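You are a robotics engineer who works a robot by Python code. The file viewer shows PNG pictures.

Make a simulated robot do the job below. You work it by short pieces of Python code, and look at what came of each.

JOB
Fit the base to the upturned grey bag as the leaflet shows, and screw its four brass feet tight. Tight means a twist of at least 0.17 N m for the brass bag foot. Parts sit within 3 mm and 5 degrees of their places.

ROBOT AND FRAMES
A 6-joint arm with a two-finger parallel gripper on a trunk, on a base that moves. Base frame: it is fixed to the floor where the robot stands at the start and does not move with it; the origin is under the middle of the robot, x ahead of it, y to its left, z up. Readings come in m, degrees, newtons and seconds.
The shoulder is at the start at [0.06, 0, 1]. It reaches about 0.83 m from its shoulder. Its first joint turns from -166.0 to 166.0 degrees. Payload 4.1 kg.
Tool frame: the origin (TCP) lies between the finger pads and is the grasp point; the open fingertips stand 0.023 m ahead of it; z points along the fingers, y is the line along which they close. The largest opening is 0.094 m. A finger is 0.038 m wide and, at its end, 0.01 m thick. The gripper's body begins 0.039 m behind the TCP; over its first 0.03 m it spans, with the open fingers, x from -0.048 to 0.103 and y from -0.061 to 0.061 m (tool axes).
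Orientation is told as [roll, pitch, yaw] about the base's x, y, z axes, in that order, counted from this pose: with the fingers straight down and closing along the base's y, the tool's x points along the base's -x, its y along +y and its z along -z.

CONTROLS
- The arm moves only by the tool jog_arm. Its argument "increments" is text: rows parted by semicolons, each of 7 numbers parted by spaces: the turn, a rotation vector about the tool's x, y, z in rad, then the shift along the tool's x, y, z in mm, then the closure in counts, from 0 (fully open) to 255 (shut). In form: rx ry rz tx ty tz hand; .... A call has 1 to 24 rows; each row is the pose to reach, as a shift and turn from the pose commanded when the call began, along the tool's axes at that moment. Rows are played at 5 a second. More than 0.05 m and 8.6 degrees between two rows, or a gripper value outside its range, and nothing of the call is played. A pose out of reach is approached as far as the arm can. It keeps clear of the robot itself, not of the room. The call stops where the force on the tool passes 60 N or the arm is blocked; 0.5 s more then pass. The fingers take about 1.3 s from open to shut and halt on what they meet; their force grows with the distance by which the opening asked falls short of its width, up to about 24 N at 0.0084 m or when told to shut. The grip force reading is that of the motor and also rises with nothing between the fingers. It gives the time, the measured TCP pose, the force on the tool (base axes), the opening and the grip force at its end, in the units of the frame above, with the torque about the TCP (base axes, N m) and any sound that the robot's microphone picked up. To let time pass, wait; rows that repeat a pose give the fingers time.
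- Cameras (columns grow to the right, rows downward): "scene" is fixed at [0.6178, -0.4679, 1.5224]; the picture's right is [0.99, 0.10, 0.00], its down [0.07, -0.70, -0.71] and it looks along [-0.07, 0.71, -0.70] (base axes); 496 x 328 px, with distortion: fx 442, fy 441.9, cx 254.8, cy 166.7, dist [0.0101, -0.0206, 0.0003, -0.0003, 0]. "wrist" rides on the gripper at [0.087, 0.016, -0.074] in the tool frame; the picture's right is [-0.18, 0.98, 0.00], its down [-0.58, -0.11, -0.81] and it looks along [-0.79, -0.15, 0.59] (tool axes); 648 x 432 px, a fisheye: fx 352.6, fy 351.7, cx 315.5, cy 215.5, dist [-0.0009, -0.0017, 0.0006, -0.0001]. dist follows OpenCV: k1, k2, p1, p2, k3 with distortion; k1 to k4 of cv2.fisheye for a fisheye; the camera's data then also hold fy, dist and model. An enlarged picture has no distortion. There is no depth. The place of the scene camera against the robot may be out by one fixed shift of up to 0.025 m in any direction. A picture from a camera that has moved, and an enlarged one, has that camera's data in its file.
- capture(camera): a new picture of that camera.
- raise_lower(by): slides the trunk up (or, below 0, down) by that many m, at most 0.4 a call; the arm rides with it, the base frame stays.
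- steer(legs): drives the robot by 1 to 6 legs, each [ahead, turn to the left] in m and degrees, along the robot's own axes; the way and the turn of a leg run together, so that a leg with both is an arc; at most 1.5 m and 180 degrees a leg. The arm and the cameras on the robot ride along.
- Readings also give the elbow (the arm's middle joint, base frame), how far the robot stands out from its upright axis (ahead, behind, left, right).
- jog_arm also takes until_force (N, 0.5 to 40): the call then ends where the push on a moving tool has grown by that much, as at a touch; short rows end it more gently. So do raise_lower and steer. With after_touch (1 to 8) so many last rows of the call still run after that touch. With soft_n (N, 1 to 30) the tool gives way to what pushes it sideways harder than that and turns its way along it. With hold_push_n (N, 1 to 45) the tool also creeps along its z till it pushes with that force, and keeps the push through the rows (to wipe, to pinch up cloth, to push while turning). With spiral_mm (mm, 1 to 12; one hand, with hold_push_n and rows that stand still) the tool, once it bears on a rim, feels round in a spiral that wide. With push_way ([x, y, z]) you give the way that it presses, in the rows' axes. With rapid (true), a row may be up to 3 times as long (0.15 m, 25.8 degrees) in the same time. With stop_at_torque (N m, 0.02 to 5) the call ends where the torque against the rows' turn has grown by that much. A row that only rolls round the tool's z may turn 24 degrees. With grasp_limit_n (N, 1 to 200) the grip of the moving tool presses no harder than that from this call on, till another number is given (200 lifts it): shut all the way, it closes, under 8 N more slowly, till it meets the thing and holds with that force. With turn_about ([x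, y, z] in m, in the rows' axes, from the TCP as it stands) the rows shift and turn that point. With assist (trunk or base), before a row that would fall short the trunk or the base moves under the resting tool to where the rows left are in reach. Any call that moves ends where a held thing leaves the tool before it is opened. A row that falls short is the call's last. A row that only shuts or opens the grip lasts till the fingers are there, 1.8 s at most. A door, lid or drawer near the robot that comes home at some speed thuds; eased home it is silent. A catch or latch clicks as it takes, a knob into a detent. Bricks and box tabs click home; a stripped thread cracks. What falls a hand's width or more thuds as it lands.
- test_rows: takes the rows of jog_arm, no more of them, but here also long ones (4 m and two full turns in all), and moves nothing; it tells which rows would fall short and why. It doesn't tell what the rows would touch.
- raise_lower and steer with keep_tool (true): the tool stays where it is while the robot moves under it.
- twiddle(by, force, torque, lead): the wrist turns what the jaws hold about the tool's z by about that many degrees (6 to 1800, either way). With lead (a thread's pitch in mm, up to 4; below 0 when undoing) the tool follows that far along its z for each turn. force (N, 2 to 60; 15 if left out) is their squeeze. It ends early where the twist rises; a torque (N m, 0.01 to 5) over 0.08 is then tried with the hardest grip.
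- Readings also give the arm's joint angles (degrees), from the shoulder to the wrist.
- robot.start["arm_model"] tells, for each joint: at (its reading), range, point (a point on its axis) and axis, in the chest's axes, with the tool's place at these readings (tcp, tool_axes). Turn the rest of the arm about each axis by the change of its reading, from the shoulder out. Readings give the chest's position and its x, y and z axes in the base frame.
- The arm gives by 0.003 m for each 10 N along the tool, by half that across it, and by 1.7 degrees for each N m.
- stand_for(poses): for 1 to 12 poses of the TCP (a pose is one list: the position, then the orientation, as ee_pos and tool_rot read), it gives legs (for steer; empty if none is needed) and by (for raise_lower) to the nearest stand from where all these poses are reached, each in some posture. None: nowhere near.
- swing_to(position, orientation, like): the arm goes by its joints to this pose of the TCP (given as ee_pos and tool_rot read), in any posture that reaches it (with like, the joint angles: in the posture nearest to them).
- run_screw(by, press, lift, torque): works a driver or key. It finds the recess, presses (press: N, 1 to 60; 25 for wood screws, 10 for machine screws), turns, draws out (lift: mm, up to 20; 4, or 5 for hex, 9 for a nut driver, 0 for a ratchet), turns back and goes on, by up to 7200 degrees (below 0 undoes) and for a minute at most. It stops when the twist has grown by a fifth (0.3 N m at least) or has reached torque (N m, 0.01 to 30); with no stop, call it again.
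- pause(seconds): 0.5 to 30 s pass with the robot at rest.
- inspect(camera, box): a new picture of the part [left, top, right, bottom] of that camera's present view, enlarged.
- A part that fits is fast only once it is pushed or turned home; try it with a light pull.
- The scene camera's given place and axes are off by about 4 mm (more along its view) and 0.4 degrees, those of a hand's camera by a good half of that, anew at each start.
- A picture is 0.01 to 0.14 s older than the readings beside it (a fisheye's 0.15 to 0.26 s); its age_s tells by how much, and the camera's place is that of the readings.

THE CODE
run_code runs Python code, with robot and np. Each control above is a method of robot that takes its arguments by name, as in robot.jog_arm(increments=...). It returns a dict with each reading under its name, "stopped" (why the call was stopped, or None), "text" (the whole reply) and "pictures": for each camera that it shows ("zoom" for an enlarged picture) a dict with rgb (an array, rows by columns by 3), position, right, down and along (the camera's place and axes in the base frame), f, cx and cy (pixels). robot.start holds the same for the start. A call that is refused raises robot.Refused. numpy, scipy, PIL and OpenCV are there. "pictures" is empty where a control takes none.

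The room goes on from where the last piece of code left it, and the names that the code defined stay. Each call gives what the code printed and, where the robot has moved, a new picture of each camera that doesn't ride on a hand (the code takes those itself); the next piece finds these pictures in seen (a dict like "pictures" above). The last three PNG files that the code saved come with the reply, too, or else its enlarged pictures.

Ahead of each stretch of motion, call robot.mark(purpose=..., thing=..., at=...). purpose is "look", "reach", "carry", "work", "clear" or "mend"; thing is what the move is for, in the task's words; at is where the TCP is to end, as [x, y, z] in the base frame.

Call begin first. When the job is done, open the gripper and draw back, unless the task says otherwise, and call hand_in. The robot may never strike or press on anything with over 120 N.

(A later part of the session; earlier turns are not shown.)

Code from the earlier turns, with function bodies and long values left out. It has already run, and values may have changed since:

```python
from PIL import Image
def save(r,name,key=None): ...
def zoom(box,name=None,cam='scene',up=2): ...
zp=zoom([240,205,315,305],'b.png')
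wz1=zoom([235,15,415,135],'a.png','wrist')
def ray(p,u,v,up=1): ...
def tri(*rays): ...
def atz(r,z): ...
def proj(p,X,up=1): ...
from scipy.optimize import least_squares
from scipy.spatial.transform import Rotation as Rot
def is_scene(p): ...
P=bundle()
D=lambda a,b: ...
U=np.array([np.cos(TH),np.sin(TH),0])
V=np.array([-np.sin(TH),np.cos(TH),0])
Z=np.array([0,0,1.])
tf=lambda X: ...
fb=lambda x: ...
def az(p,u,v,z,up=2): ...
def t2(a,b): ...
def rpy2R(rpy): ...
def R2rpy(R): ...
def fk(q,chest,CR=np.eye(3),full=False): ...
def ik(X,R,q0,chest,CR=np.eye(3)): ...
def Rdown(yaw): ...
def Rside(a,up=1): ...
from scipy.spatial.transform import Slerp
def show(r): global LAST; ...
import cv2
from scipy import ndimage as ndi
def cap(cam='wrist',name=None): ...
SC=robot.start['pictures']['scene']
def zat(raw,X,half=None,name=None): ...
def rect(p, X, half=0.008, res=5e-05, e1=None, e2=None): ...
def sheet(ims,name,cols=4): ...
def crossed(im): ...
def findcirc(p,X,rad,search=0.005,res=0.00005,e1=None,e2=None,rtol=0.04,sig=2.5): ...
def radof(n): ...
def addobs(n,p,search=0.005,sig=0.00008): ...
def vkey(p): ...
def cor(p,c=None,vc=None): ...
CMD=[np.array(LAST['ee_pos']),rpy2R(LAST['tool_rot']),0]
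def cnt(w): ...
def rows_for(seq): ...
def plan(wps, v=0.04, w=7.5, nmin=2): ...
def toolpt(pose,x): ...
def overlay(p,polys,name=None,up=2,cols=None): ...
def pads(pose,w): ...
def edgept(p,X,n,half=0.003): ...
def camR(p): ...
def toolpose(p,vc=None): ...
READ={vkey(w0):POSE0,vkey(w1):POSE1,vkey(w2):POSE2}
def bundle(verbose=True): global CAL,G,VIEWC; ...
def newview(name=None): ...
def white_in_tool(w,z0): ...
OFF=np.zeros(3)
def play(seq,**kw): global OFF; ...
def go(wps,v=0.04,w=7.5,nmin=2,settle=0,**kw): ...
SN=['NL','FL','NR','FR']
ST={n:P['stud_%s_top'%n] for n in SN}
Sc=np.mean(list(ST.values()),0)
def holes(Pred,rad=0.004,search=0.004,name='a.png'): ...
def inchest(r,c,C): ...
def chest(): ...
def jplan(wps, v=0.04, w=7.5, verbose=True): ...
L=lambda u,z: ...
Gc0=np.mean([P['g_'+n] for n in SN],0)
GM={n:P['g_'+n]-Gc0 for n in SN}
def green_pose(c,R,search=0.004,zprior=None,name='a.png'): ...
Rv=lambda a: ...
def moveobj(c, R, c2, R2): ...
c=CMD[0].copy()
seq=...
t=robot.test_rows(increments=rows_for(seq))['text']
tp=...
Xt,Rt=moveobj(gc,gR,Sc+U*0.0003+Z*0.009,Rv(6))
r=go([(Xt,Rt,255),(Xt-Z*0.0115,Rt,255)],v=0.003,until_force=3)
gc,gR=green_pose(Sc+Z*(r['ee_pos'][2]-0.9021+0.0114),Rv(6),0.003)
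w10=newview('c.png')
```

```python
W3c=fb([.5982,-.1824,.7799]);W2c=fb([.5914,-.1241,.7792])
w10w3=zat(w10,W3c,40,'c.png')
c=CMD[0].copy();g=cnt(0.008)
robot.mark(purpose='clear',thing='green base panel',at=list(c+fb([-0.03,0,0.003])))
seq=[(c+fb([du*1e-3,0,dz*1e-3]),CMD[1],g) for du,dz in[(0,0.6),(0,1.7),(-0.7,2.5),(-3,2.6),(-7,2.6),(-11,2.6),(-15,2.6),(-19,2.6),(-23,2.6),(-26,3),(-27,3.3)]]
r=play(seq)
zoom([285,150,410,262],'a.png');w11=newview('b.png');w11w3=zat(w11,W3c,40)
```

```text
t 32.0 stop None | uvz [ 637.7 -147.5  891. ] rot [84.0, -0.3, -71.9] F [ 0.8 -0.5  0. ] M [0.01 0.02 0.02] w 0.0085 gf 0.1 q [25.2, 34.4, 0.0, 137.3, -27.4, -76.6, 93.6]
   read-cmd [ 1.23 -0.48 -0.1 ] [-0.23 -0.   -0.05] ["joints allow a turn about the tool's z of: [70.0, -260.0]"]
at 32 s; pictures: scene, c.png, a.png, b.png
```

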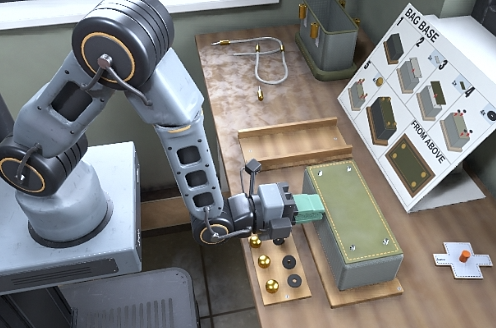

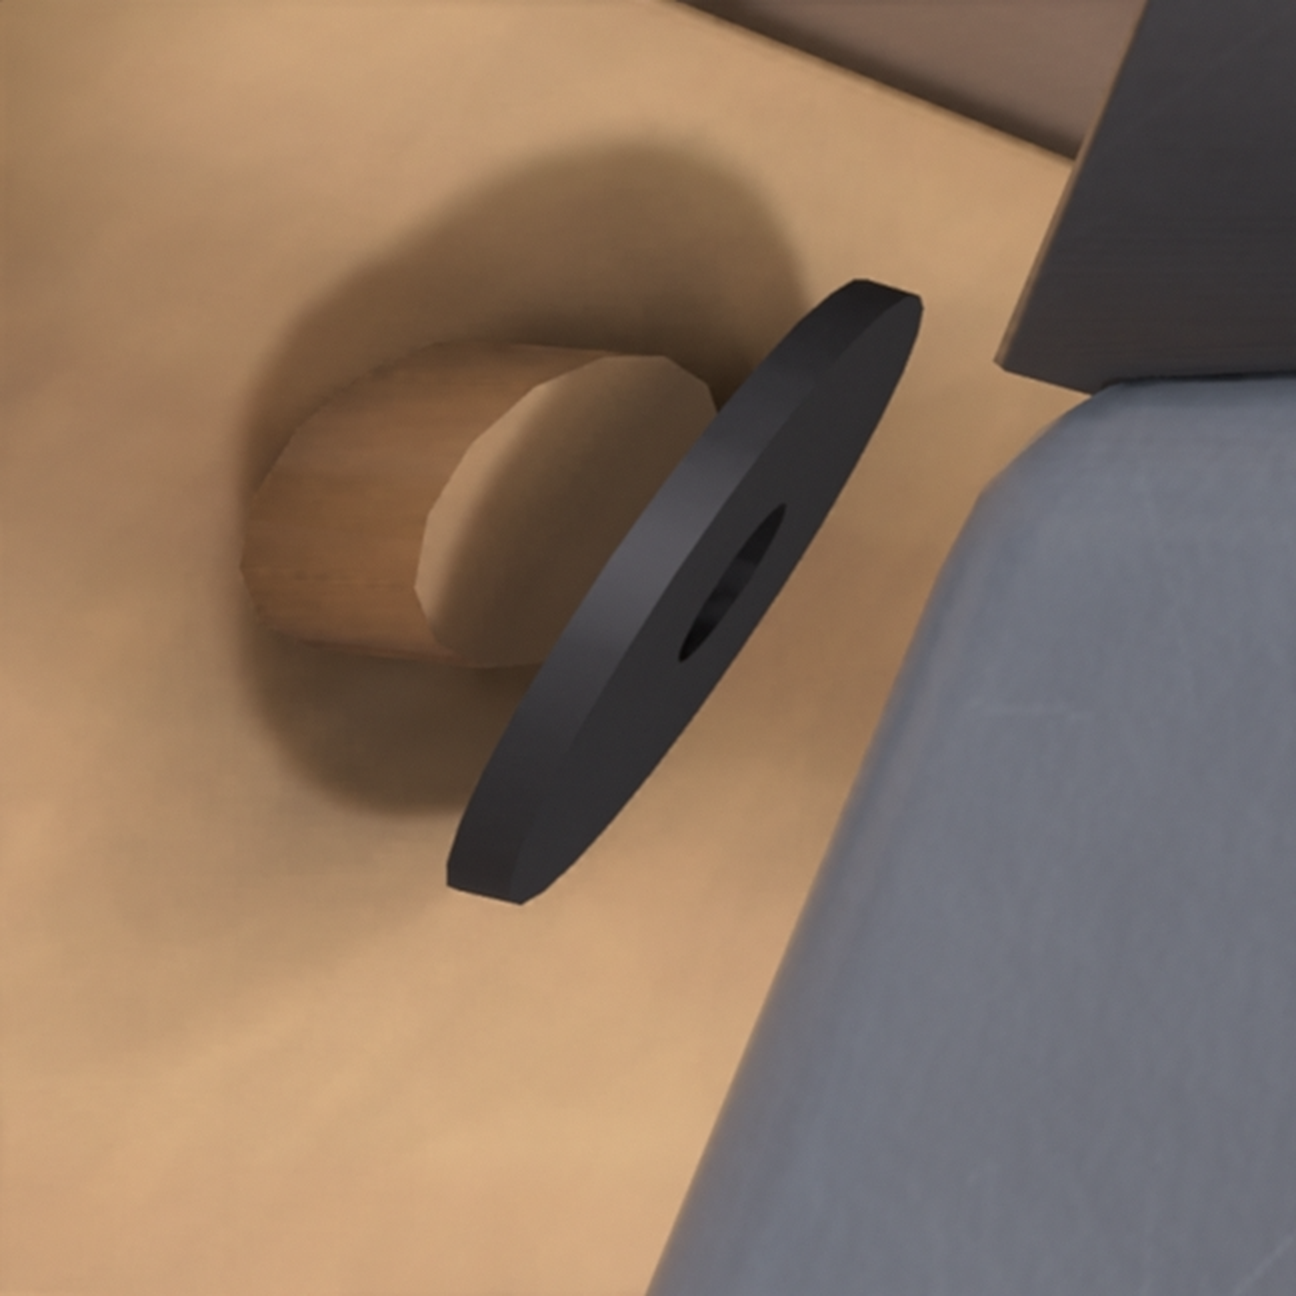

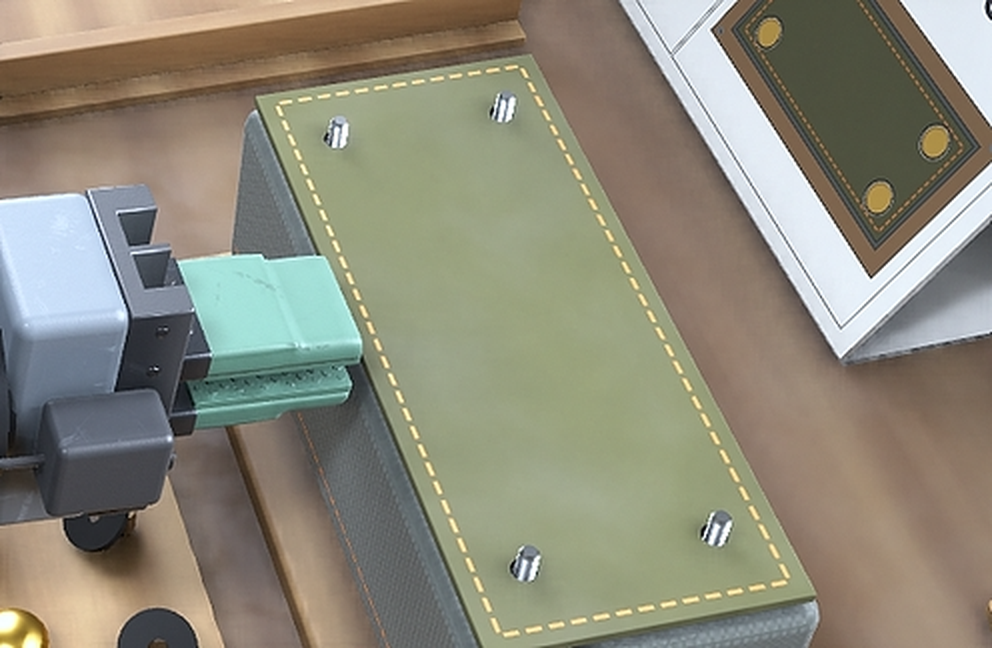

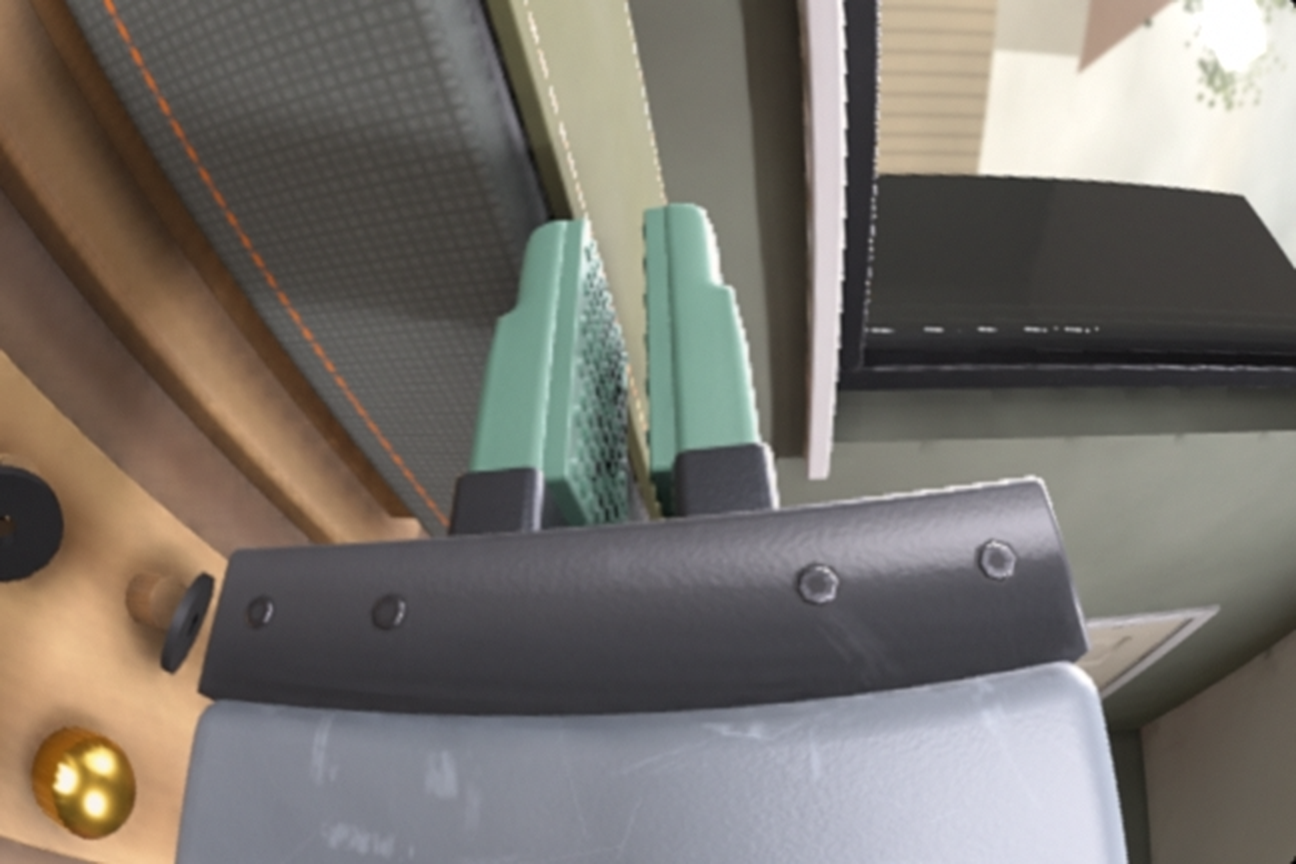

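```python
gc,gR=green_pose(Sc-Z*0.01,np.eye(3),0.003,name='c.png')
def basis(n):
    a=np.cross(n,U+0.01*V);a/=np.linalg.norm(a);return a,np.cross(n,a)
TT=np.linspace(0,2*np.pi,97)
def circ(c,n,r):
    a,b=basis(n);return c+r*(np.cos(TT)[:,None]*a+np.sin(TT)[:,None]*b)
def darkcontour(p,X):
    im=cv2.GaussianBlur(p['rgb'].astype(np.float32),(0,0),0.8);im=cv2.resize(im,None,fx=4,fy=4,interpolation=cv2.INTER_LINEAR)
    m=((im[...,0]-im[...,2])<22)&(im[...,0]<150);m=ndi.binary_fill_holes(m);lab,_=ndi.label(m);u,v=proj(cor(p),X,4)
    m=(lab==lab[int(v),int(u)]).astype(np.uint8);ct=max(cv2.findContours(m,cv2.RETR_EXTERNAL,cv2.CHAIN_APPROX_NONE)[0],key=len)[:,0]
    return (ct+0.5)/4-0.5
DIRS=np.stack([np.cos(TT[:-1:2]),np.sin(TT[:-1:2])])
def nrm(a,b): n=a*U+b*V+Z;return n/np.linalg.norm(n)
def fitdisc(X,n0,pics,th=0.003):
    S=[(darkcontour(p,X)@DIRS).max(0) for p in pics]
    def res(x):
        n=nrm(*x[3:5]);pts=np.r_[circ(x[:3]+n*th/2,n,x[5]),circ(x[:3]-n*th/2,n,x[5])]
        return np.concatenate([((proj(cor(p),pts)@DIRS).max(0)-s)*((X-p['position'])@p['along'])/p['f']*1e3 for p,s in zip(pics,S)])
    s=least_squares(res,np.r_[X,n0,0.014],x_scale=[.001]*3+[.05,.05,.001],loss='soft_l1',f_scale=0.2);n=nrm(*s.x[3:5])
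    print((tf(s.x[:3])*1e3).round(2),'n',tf(n).round(3),'tilt',np.degrees(np.arccos(n[2])).round(1),'az',np.degrees(np.arctan2(n@V,n@U)).round(1),'r',(s.x[5]*1e3).round(2),'rms',s.fun.std().round(2))
    return s.x[:3],n,s.x[5]
WS={}
for k,X,n0 in[(1,P['wash1'],[0,0]),(2,W2c,[-0.8,0.3]),(3,W3c,[0,-0.8]),(4,P['wash4'],[0,0])]: WS[k]=fitdisc(X,n0,[zp,wz1])
polys=[circ(c+s*n*0.0015,n,r) for c,n,r in WS.values() for s in(-1,1)]
overlay(wz1,polys,'a.png');sheet([overlay(w11w3,polys,up=1),overlay(w10w3,polys,up=1),overlay(zp,polys,up=2)[:,300:948]],'b.png')
```

```text
centre [ 719.09 -148.27  877.71] rot uvz [-0.03  0.01  0.07] res [-1.5  0.9  1.4 -0.8  0.9 -0.9 -0.9  0.8] sd [0.1 0.5 0.6 1.3 1.6 0.6]
[600.07 -73.38 780.06] n [ 0.056 -0.053  0.997] tilt 4.4 az -43.4 r 13.35 rms 0.26
[ 591.76 -124.23  778.57] n [-0.645 -0.113  0.756] tilt 40.9 az -170.0 r 13.09 rms 0.14
[ 598.53 -181.46  778.33] n [-0.079 -0.648  0.757] tilt 40.8 az -97.0 r 13.26 rms 0.27
[ 597.37 -223.13  780.36] n [ 0.041 -0.019  0.999] tilt 2.6 az -25.0 r 13.19 rms 0.16
at 32 s; pictures: c.png, a.png, b.png
```

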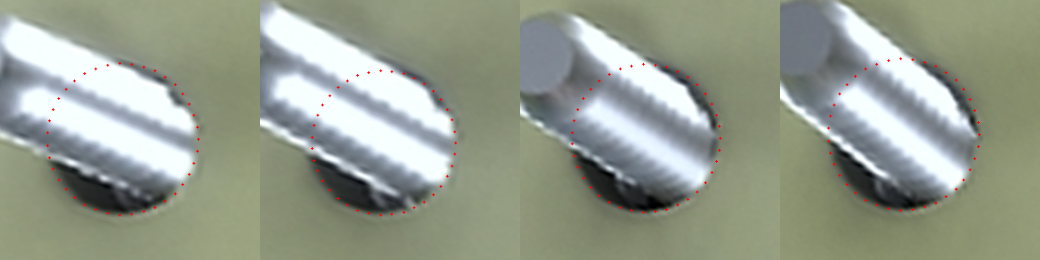

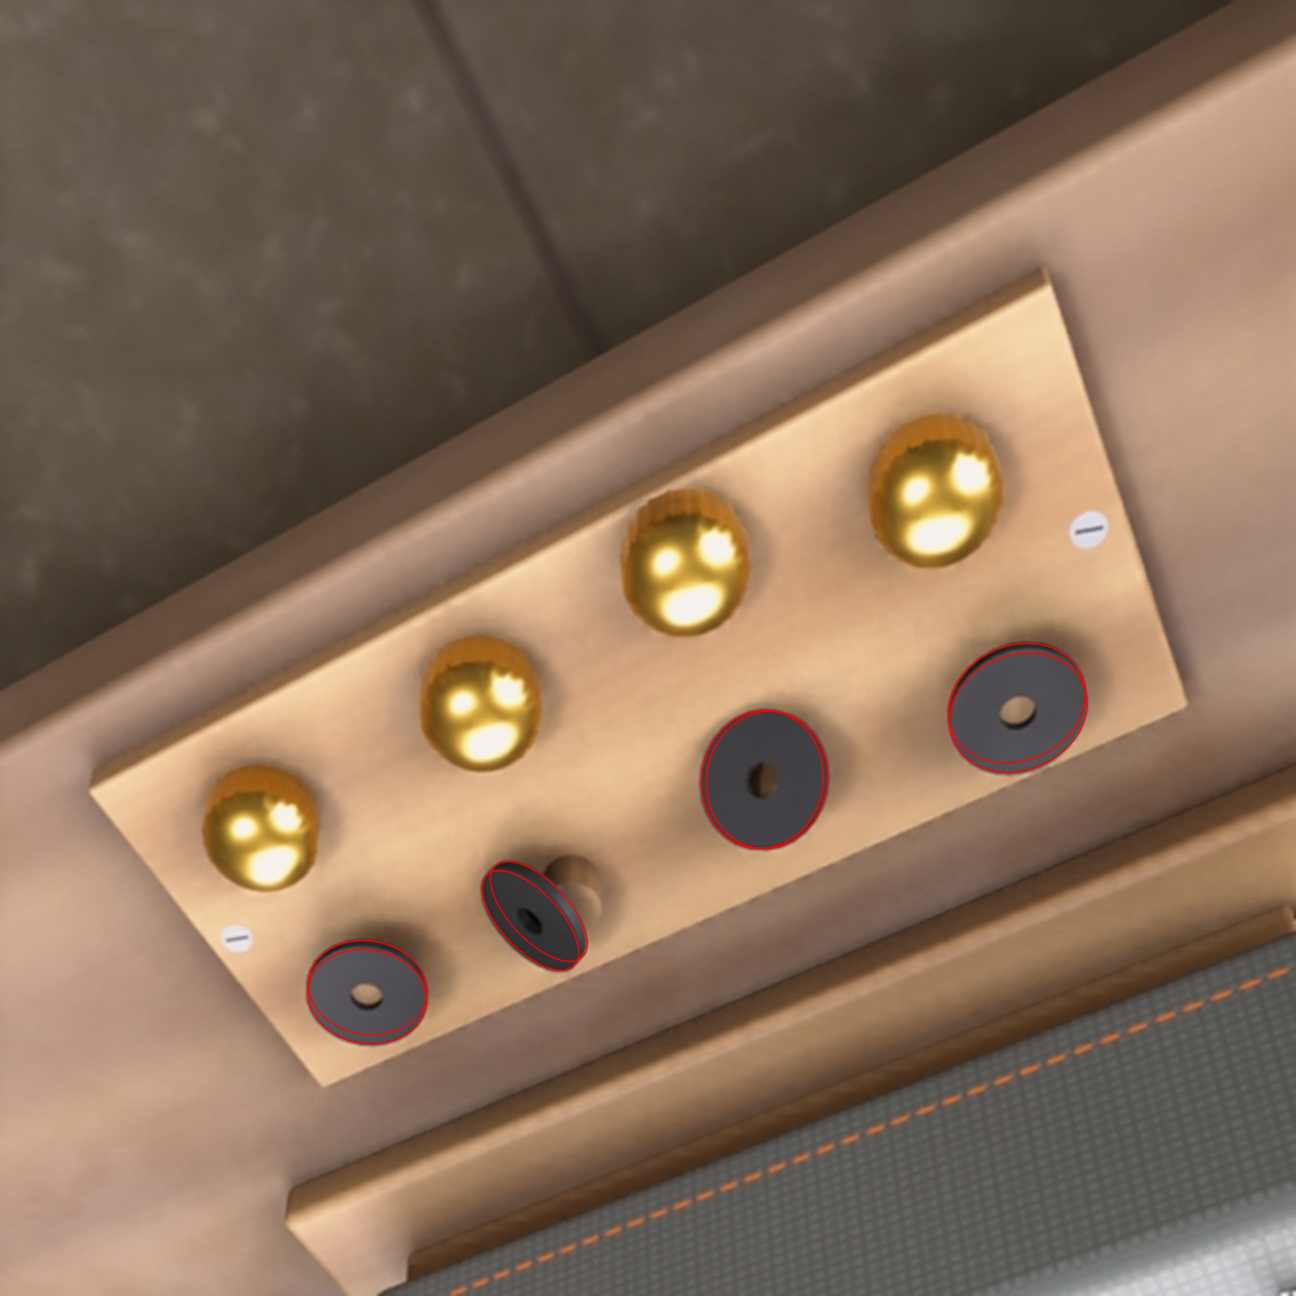

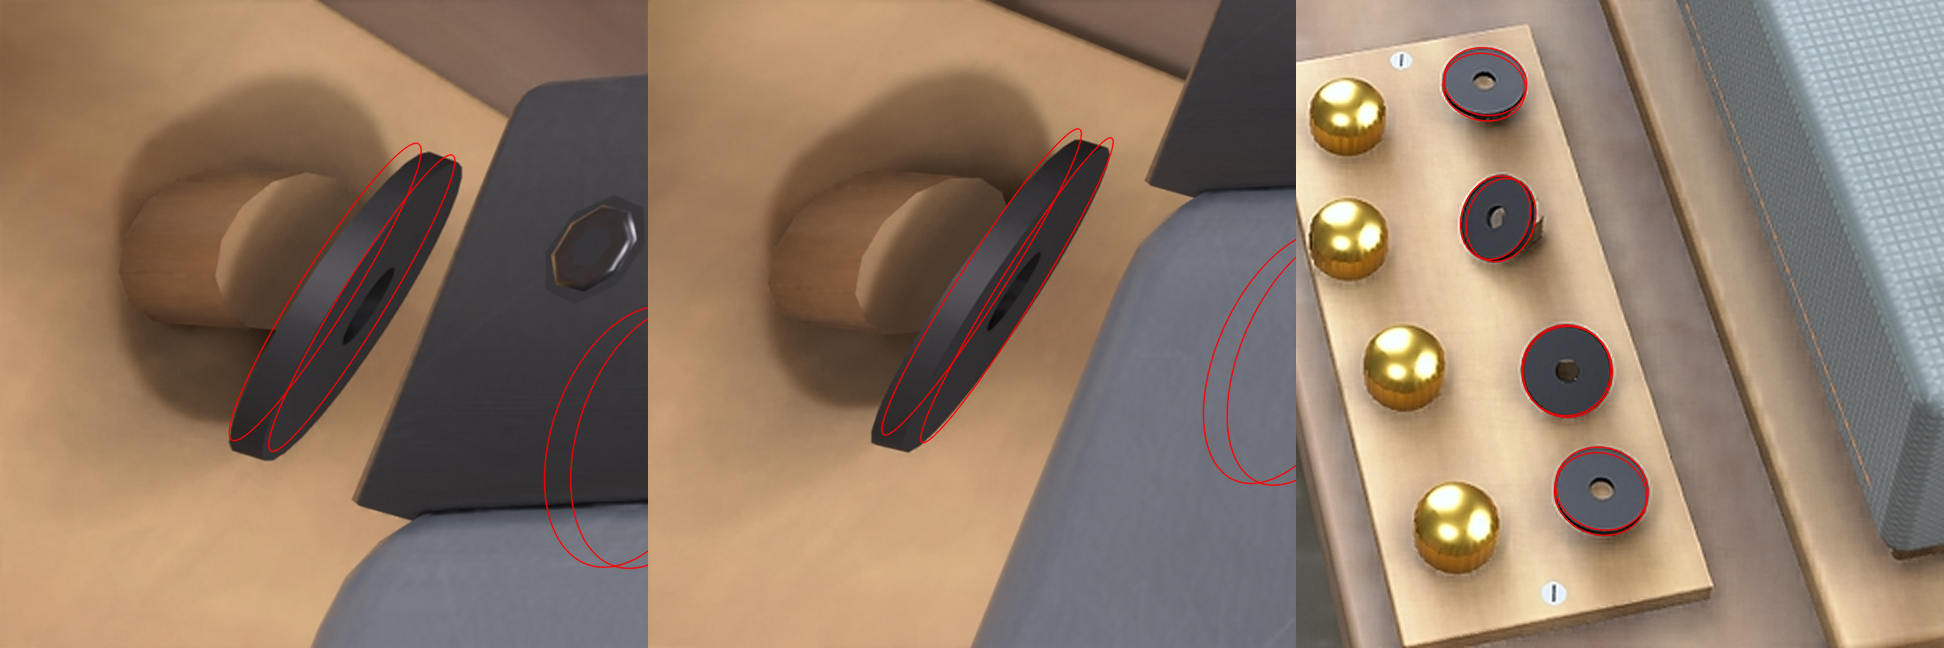

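```python
ZG=0.8774
def rect2(p,X,hu,hv,res):
    A,B=np.meshgrid(np.arange(-hv,hv,res),np.arange(-hu,hu,res));W=X-A[...,None]*V-B[...,None]*U
    q=cor(p);uv=proj(q,W).astype(np.float32)
    if p.get('model')!='fisheye': uv[((W-q['position'])@q['along'])<0.01]=-100
    return cv2.remap(np.ascontiguousarray(p['rgb']),uv[...,0],uv[...,1],cv2.INTER_CUBIC),W
def dashes(p):
    im,W=rect2(p,np.r_[Sc[:2],ZG],0.055,0.12,0.0001)
    f=ndi.gaussian_filter(im[...,0].astype(float),2);bg=ndi.grey_opening(f,size=(25,25));t=(f-bg)/(bg+20)
    L_=tf(W-Sc)*1e3;band=((abs(abs(L_[...,0]+0.7)-45.8)<4)&(abs(L_[...,1])<108))|((abs(abs(L_[...,1])-110.6)<4)&(abs(L_[...,0]+0.7)<43))
    m=(t>0.2)&(im[...,0]>im[...,2].astype(int)+8);lab,n=ndi.label(m);out=[]
    for i,sl in enumerate(ndi.find_objects(lab)):
        h,w=sl[0].stop-sl[0].start,sl[1].stop-sl[1].start;mm=lab[sl]==i+1
        if 30<max(h,w)<56 and 6<min(h,w)<24 and band[sl][mm].all():
            wt=t[sl]*mm;out.append((W[sl]*wt[...,None]).sum((0,1))/wt.sum())
    return np.array(out).reshape(-1,3),im
sa=zat(SC,Sc+V*0.06-Z*0.01,28);sb=zat(SC,Sc-V*0.065-Z*0.01,32)
da,ia=dashes(sa);db,ib=dashes(sb)
DASH=np.r_[da[(da-Sc)@V>0],db[(db-Sc)@V<=0]];print(len(DASH))
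im=np.where(np.arange(ia.shape[1])[None,:,None]<1200,ia,ib).copy()
for d in DASH: cv2.circle(im,(int(1200-(d-Sc)@V*1e4),int(550-(d-Sc)@U*1e4)),5,(255,0,0),-1)
Image.fromarray(im).resize((1400,642)).save('a.png')
def Rgrasp(n,xdir):
    z=-n;x=xdir-z*(xdir@z);x/=np.linalg.norm(x);return np.stack([x,np.cross(z,x),z],1)
c,n,_=WS[2];R2=Rgrasp(n,-Z);X2=c-R2@np.array([0.011,0,0.020]);g40=cnt(0.040)
seq=jplan([(fb([.60,-.14,.865]),Rot.from_rotvec(0.5*Rot.from_matrix(R2@CMD[1].T).as_rotvec()).as_matrix()@CMD[1],g40,None),(X2+n*0.04,R2,g40,None),(X2+n*0.014,R2,g40,None)])
print(robot.test_rows(increments=rows_for(seq+[(X2,R2,g40)]))['text'])
for X,R,g in seq: print((tf(toolpt((X,R),[95,16,-74]))*1e3).round(),(tf(toolpt((X,R),[[19,30,23],[-19,30,23],[-19,-30,23],[19,-30,23]]))[:,0].max()*1e3).round())
```

```text
80
[ 26.  34.   0. 138. -30. -76.  92.] [ 635. -146.  890.] lowtip [ 652. -147.  843.] hous [ 588. -150.  849.] 146
[ 27.  33.   0. 138. -35. -73.  88.] [ 631. -144.  888.] lowtip [ 647. -148.  840.] hous [ 583. -155.  849.] 146
[ 29.  32.   0. 138. -40. -70.  83.] [ 625. -141.  885.] lowtip [ 640. -149.  837.] hous [ 578. -159.  848.] 146
[ 30.  31.   0. 138. -45. -67.  79.] [ 619. -139.  881.] lowtip [ 633. -151.  834.] hous [ 572. -164.  848.] 146
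[ 31.  30.   0. 138. -49. -64.  74.] [ 613. -137.  876.] lowtip [ 627. -153.  830.] hous [ 567. -169.  848.] 146
[ 32.  29.   0. 138. -52. -61.  69.] [ 607. -137.  872.] lowtip [ 621. -157.  828.] hous [ 563. -174.  849.] 146
[ 32.  28.   0. 138. -53. -58.  64.] [ 602. -138.  868.] lowtip [ 616. -163.  826.] hous [ 559. -180.  850.] 146
[ 32.  27.   0. 139. -54. -55.  59.] [ 599. -141.  864.] lowtip [ 612. -170.  824.] hous [ 557. -186.  852.] 146
[ 32.  26.   0. 139. -54. -50.  54.] [ 594. -144.  858.] lowtip [ 607. -176.  822.] hous [ 553. -191.  853.] 146
[ 31.  25.   0. 140. -54. -45.  48.] [ 587. -145.  851.] lowtip [ 599. -181.  818.] hous [ 548. -194.  854.] 146
[ 31.  24.   0. 140. -54. -40.  42.] [ 578. -145.  845.] lowtip [ 591. -184.  815.] hous [ 542. -195.  855.] 146
[ 30.  23.   0. 141. -54. -36.  36.] [ 570. -144.  839.] lowtip [ 584. -185.  813.] hous [ 538. -195.  856.] 146
[ 29.  22.   0. 142. -54. -32.  30.] [ 564. -141.  834.] lowtip [ 580. -183.  812.] hous [ 537. -192.  858.] 146
[ 27.  22.   0. 142. -54. -30.  24.] [ 561. -135.  832.] lowtip [ 580. -178.  812.] hous [ 539. -186.  860.] 146
[ 26.  22.   0. 142. -53. -29.  19.] [ 564. -128.  828.] lowtip [ 588. -170.  811.] hous [ 547. -179.  859.] 146
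[ 24.  27.   0. 139. -48. -30.  16.] [ 578. -127.  811.] lowtip [ 601. -168.  794.] hous [ 560. -178.  842.] 146
every row is in reach
[559. -54. 911.] 662.0
[549. -55. 903.] 660.0
[538. -57. 894.] 656.0
[526. -61. 884.] 651.0
[515. -65. 874.] 646.0
[505. -72. 864.] 640.0
[497. -79. 856.] 636.0
[491. -87. 849.] 632.0
[484. -95. 841.] 627.0
[ 474. -103.  835.] 620.0
[ 463. -111.  830.] 611.0
[ 452. -119.  828.] 601.0
[ 443. -126.  826.] 594.0
[ 439. -132.  825.] 593.0
[ 443. -135.  822.] 599.0
[ 457. -132.  805.] 612.0
at 32 s; pictures: scene, a.png
```

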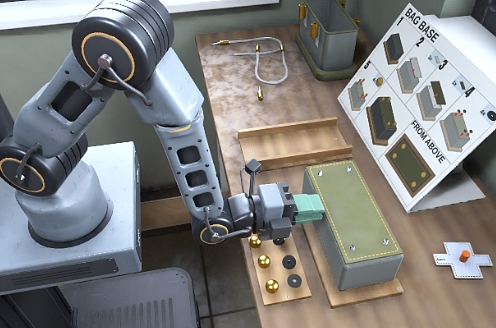

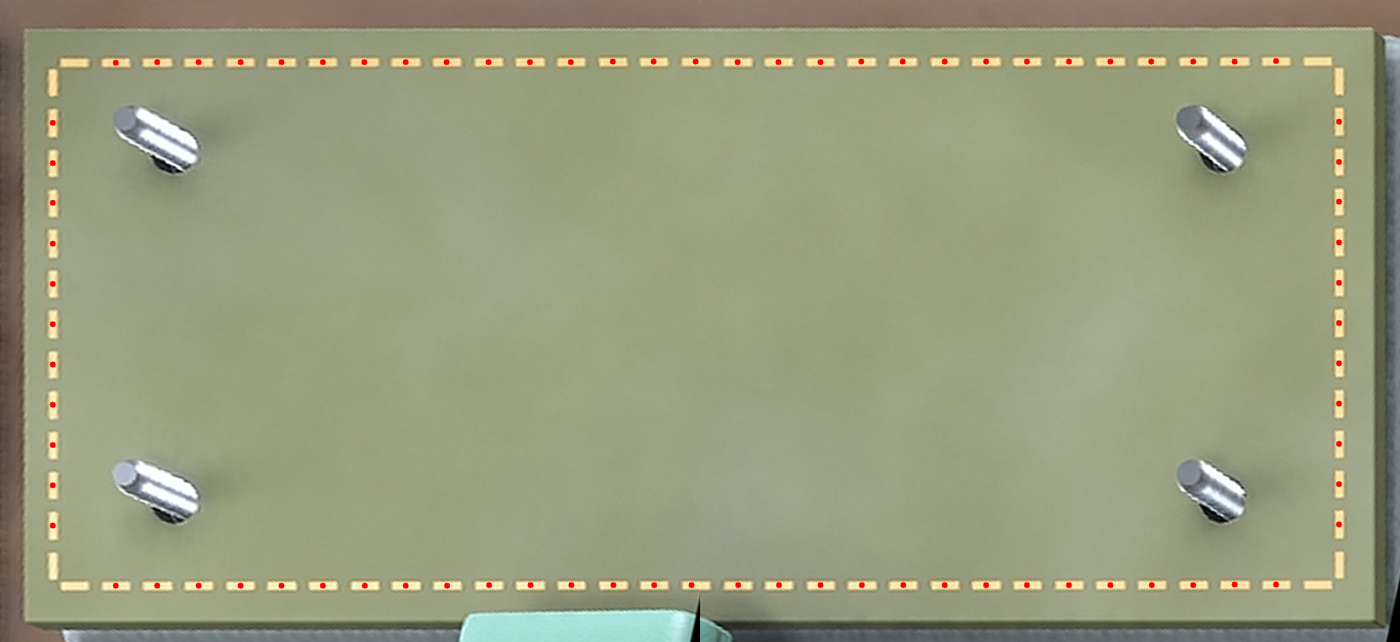

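```python
seq=[(X,R,CMD[2] if i<3 else g) for i,(X,R,g) in enumerate(seq)]
seq+=[(X2+n*d,R2,g40) for d in(0.010,0.009,0.009)]
robot.mark(purpose='reach',thing='washer',at=list(X2))
r=play(seq)
w12=newview('a.png');f=zat(w12,c,60);sz=zat(SC,c,25);tp=READ[vkey(w12)]
sheet([overlay(f,polys+pads(toolpose(w12),r['gripper_width']*1e3),up=1),overlay(sz,polys+pads(tp,r['gripper_width']*1e3))],'b.png')
print((c-tp[0])@tp[1]*1e3,(c-toolpose(w12)[0])@toolpose(w12)[1]*1e3)
```

```text
t 35.9 stop None | uvz [ 581.3 -126.3  807.7] rot [-0.3, -40.8, 27.6] F [-0.7  0.  -0.6] M [-0.04 -0.01 -0.01] w 0.0407 gf 0.1 q [24.0, 27.9, 0.0, 138.1, -47.5, -30.2, 15.5]
   read-cmd [ 0.09 -0.19  0.01] [-0.24  0.07  0.05] ["joints allow a turn about the tool's z of: [150.0, -190.0]"]
[10.9896  0.3038 28.9915] [10.8768 -0.4554 28.214 ]
at 36 s; pictures: scene, a.png, b.png
```

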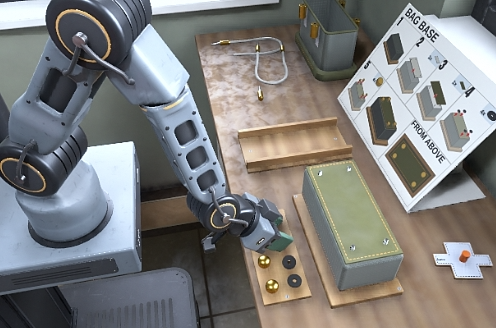

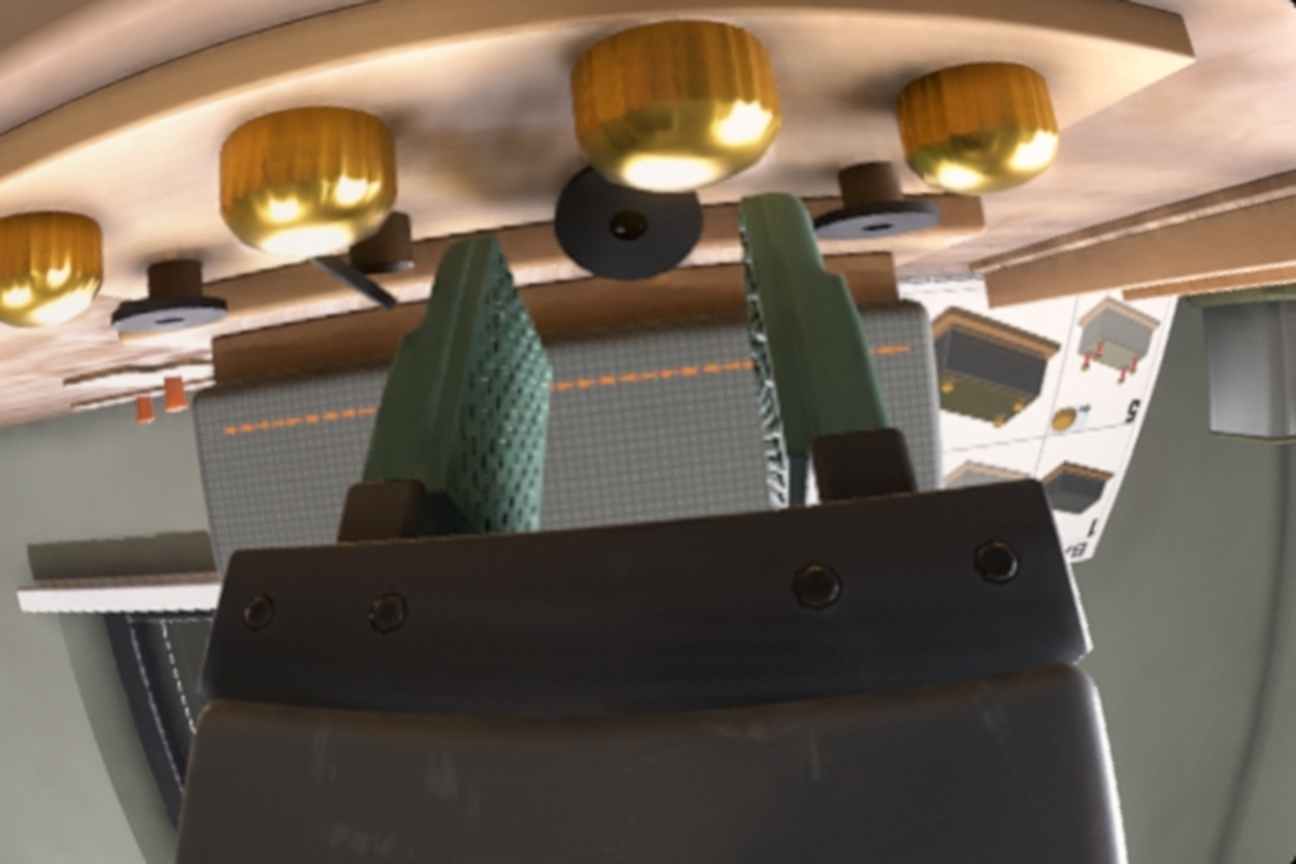

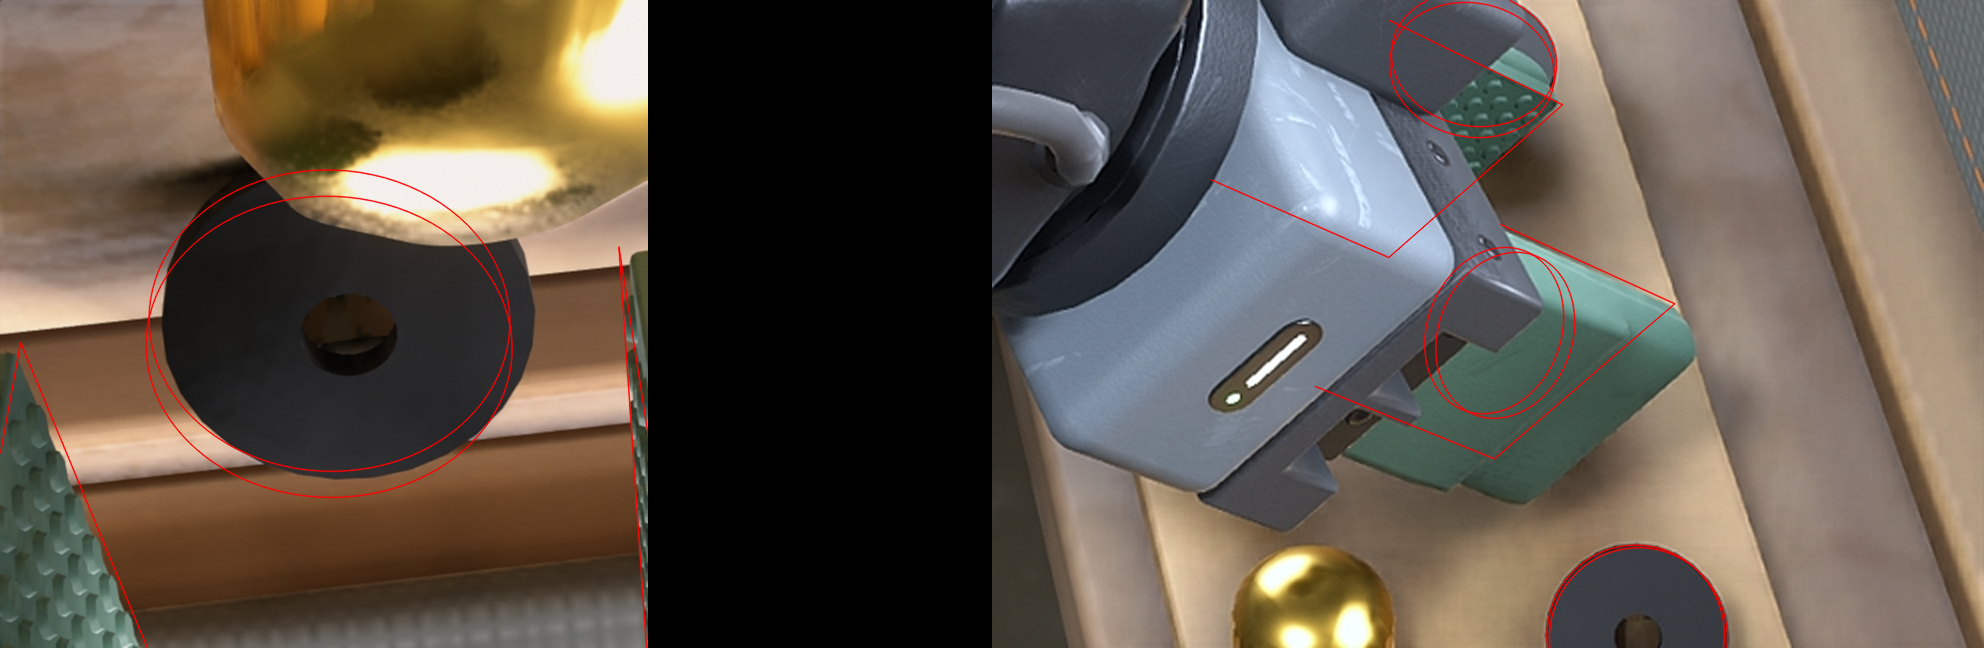

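```python
w12feet=zoom([0,0,560,170],None,'wrist')
r=go([(CMD[0]+CMD[1]@np.array([0.0005,0.0008,0.009]),None,None)],v=0.005,until_force=3)
if not r['stopped']:
    r=play([(CMD[0],CMD[1],255)],grasp_limit_n=12)
w13=newview('a.png');f=zat(w13,c,60,'b.png')
```

```text
t 36.9 stop None | uvz [ 587.5 -124.9  800. ] rot [-0.3, -40.8, 27.6] F [-0.2 -0.3 -0.3] M [-0.02 -0.    0.01] w 0.0407 gf 0.0 q [23.4, 29.8, 0.0, 136.9, -45.8, -30.7, 14.3]
   read-cmd [ 1.   -0.52 -0.56] [-0.24  0.07  0.05] ["joints allow a turn about the tool's z of: [150.0, -180.0]"]
t 38.3 stop None | uvz [ 587.5 -124.7  800. ] rot [-0.3, -41.0, 27.6] F [ 0.4 -0.2 -0.2] M [ 0.02 -0.01  0.02] w 0.0264 gf 11.6 q [23.4, 29.8, 0.0, 136.9, -45.7, -30.7, 14.2]
   read-cmd [ 0.93 -0.39 -0.56] [-0.21 -0.13  0.05] ['mean force: [0.21, -0.07, -0.16]', "joints allow a turn about the tool's z of: [150.0, -180.0]"]
at 38 s; pictures: scene, a.png, b.png
```

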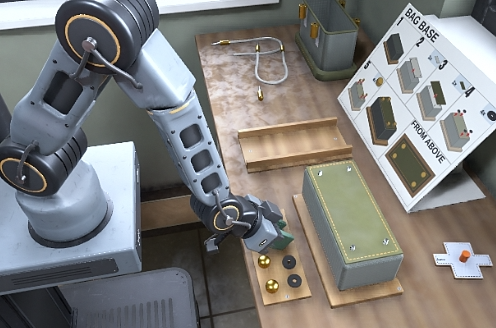

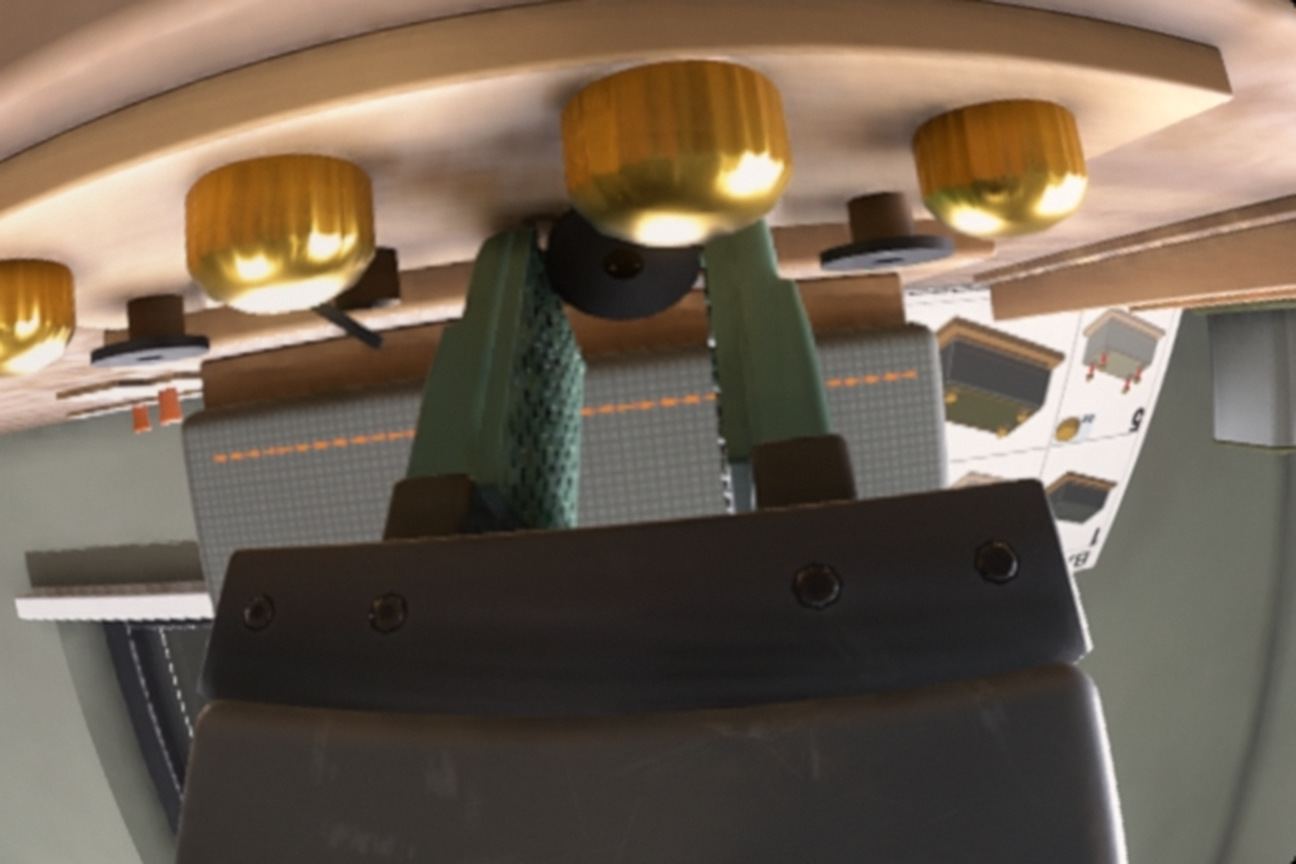

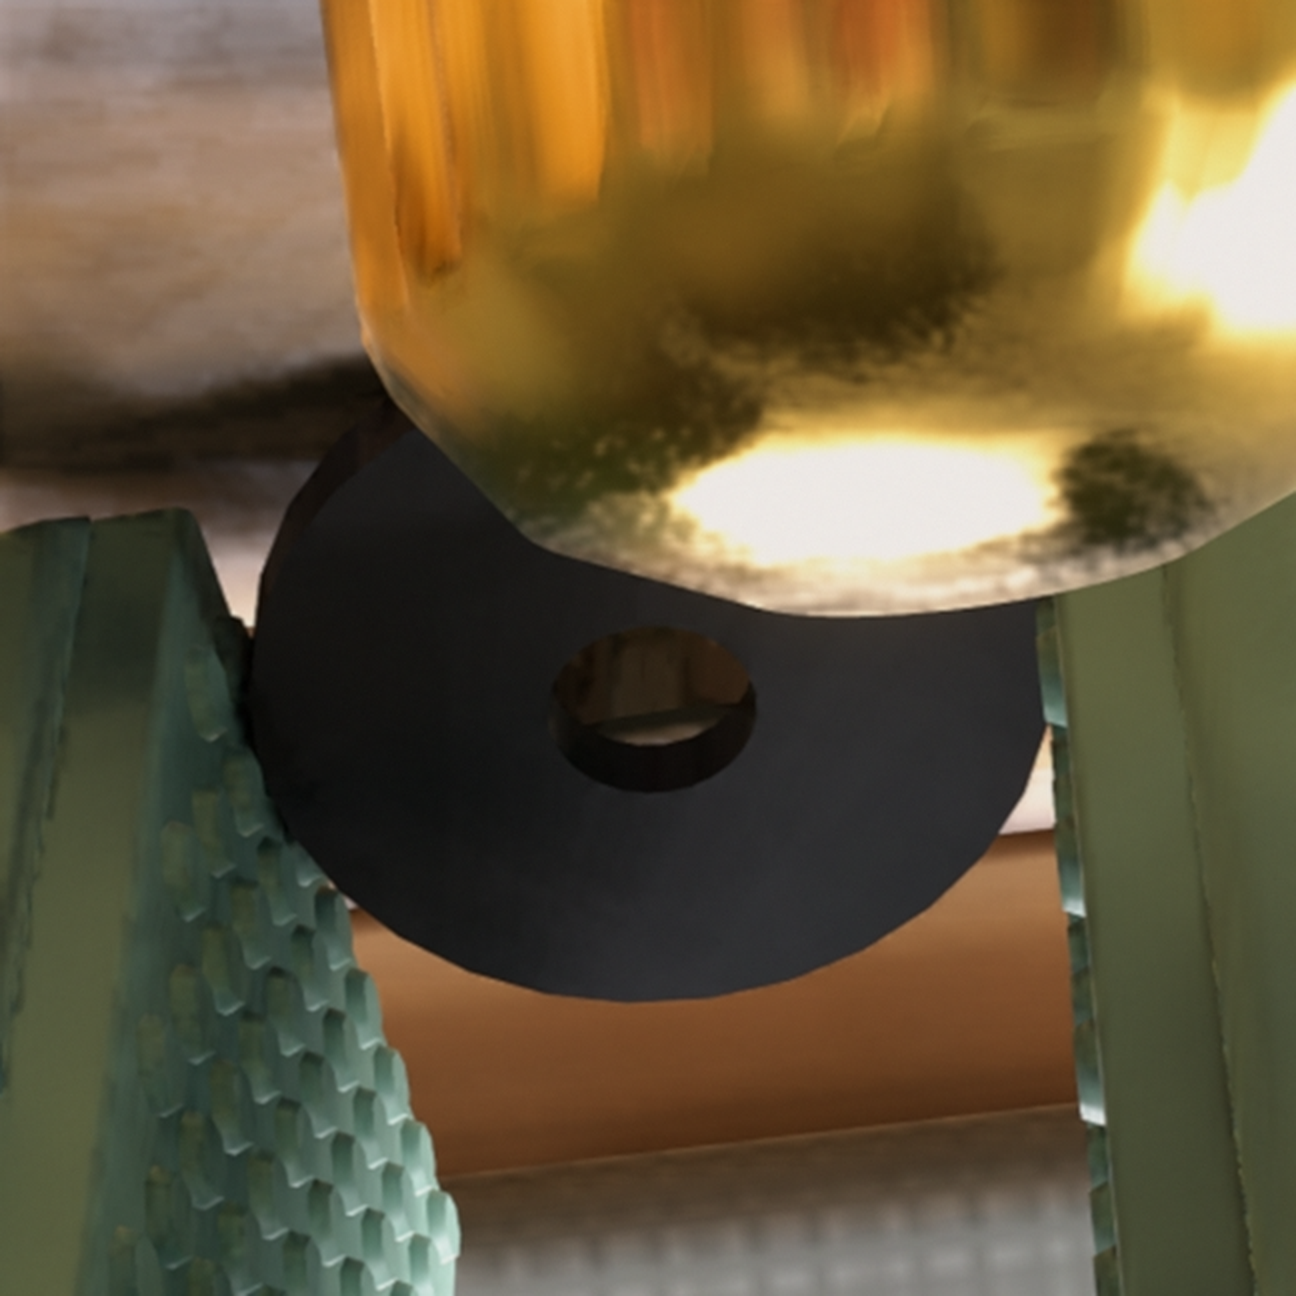

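```python
Rp=Rdown(25);woff=np.array([0.0108,0,0.0213])  # underside centre in the tool frame
Xh=ST['FL']+Z*0.003-Rp@woff
mid=Slerp([0,1],Rot.from_matrix([CMD[1],Rp]))
seq=jplan([(CMD[0]+n*0.006+Z*0.02,CMD[1],255,None),(fb([.635,-.10,.925]),mid(0.55).as_matrix(),255,[15,15,0,115,10,25,-40]),(Xh+Z*0.03-U*0.015,Rp,255,[5,35,0,80,0,60,-30]),(Xh+Z*0.004,Rp,255,None)])
print(robot.test_rows(increments=rows_for(seq))['text'])
```

```text
[ 24.  27.   0. 138. -49. -30.  18.] [ 584. -123.  811.] lowtip [ 607. -164.  794.] hous [ 566. -174.  842.] 255
[ 24.  24.   0. 139. -51. -28.  20.] [ 583. -126.  827.] lowtip [ 605. -168.  810.] hous [ 565. -177.  858.] 255
[ 23.  22.   0. 138. -45. -22.  15.] [ 589. -143.  839.] lowtip [ 610. -187.  825.] hous [ 570. -190.  875.] 255
[ 22.  20.   0. 135. -33. -12.   3.] [ 596. -163.  852.] lowtip [ 614. -209.  843.] hous [ 577. -204.  895.] 255
[ 19.  18.   0. 131. -17.  -1. -13.] [ 601. -170.  866.] lowtip [ 617. -217.  858.] hous [ 586. -208.  913.] 255
[ 17.  16.   0. 127.  -1.  11. -28.] [ 608. -155.  881.] lowtip [ 624. -202.  870.] hous [ 599. -195.  928.] 255
[ 15.  16.   0. 122.  11.  23. -39.] [ 621. -127.  901.] lowtip [ 639. -171.  884.] hous [ 617. -171.  945.] 255
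[ 13.  15.   0. 117.  16.  32. -44.] [ 634. -101.  924.] lowtip [ 655. -142.  903.] hous [ 636. -149.  964.] 255
[ 11.  16.   0. 111.  15.  39. -43.] [650. -86. 942.] lowtip [ 672. -125.  920.] hous [ 656. -134.  981.] 255
[  9.  20.   0. 104.  12.  47. -40.] [670. -73. 955.] lowtip [ 693. -111.  931.] hous [ 681. -121.  994.] 255
[  6.  24.   0.  95.   8.  55. -36.] [692. -64. 961.] lowtip [ 714. -102.  937.] hous [ 707. -111. 1000.] 255
[  4.  30.   0.  87.   4.  61. -32.] [713. -58. 960.] lowtip [734. -98. 936.] hous [ 731. -103. 1000.] 255
[  3.  35.   0.  80.   1.  65. -29.] [731. -55. 953.] lowtip [751. -95. 930.] hous [751. -98. 994.] 255
[  3.  39.   0.  75.  -0.  66. -28.] [746. -54. 940.] lowtip [765. -95. 917.] hous [766. -96. 981.] 255
[  2.  42.   0.  73.  -0.  65. -28.] [755. -54. 925.] lowtip [774. -94. 902.] hous [775. -96. 966.] 255
[  2.  43.   0.  72.  -0.  65. -28.] [760. -54. 915.] lowtip [779. -95. 892.] hous [779. -96. 956.] 255
every row is in reach
at 38 s; pictures: scene
```

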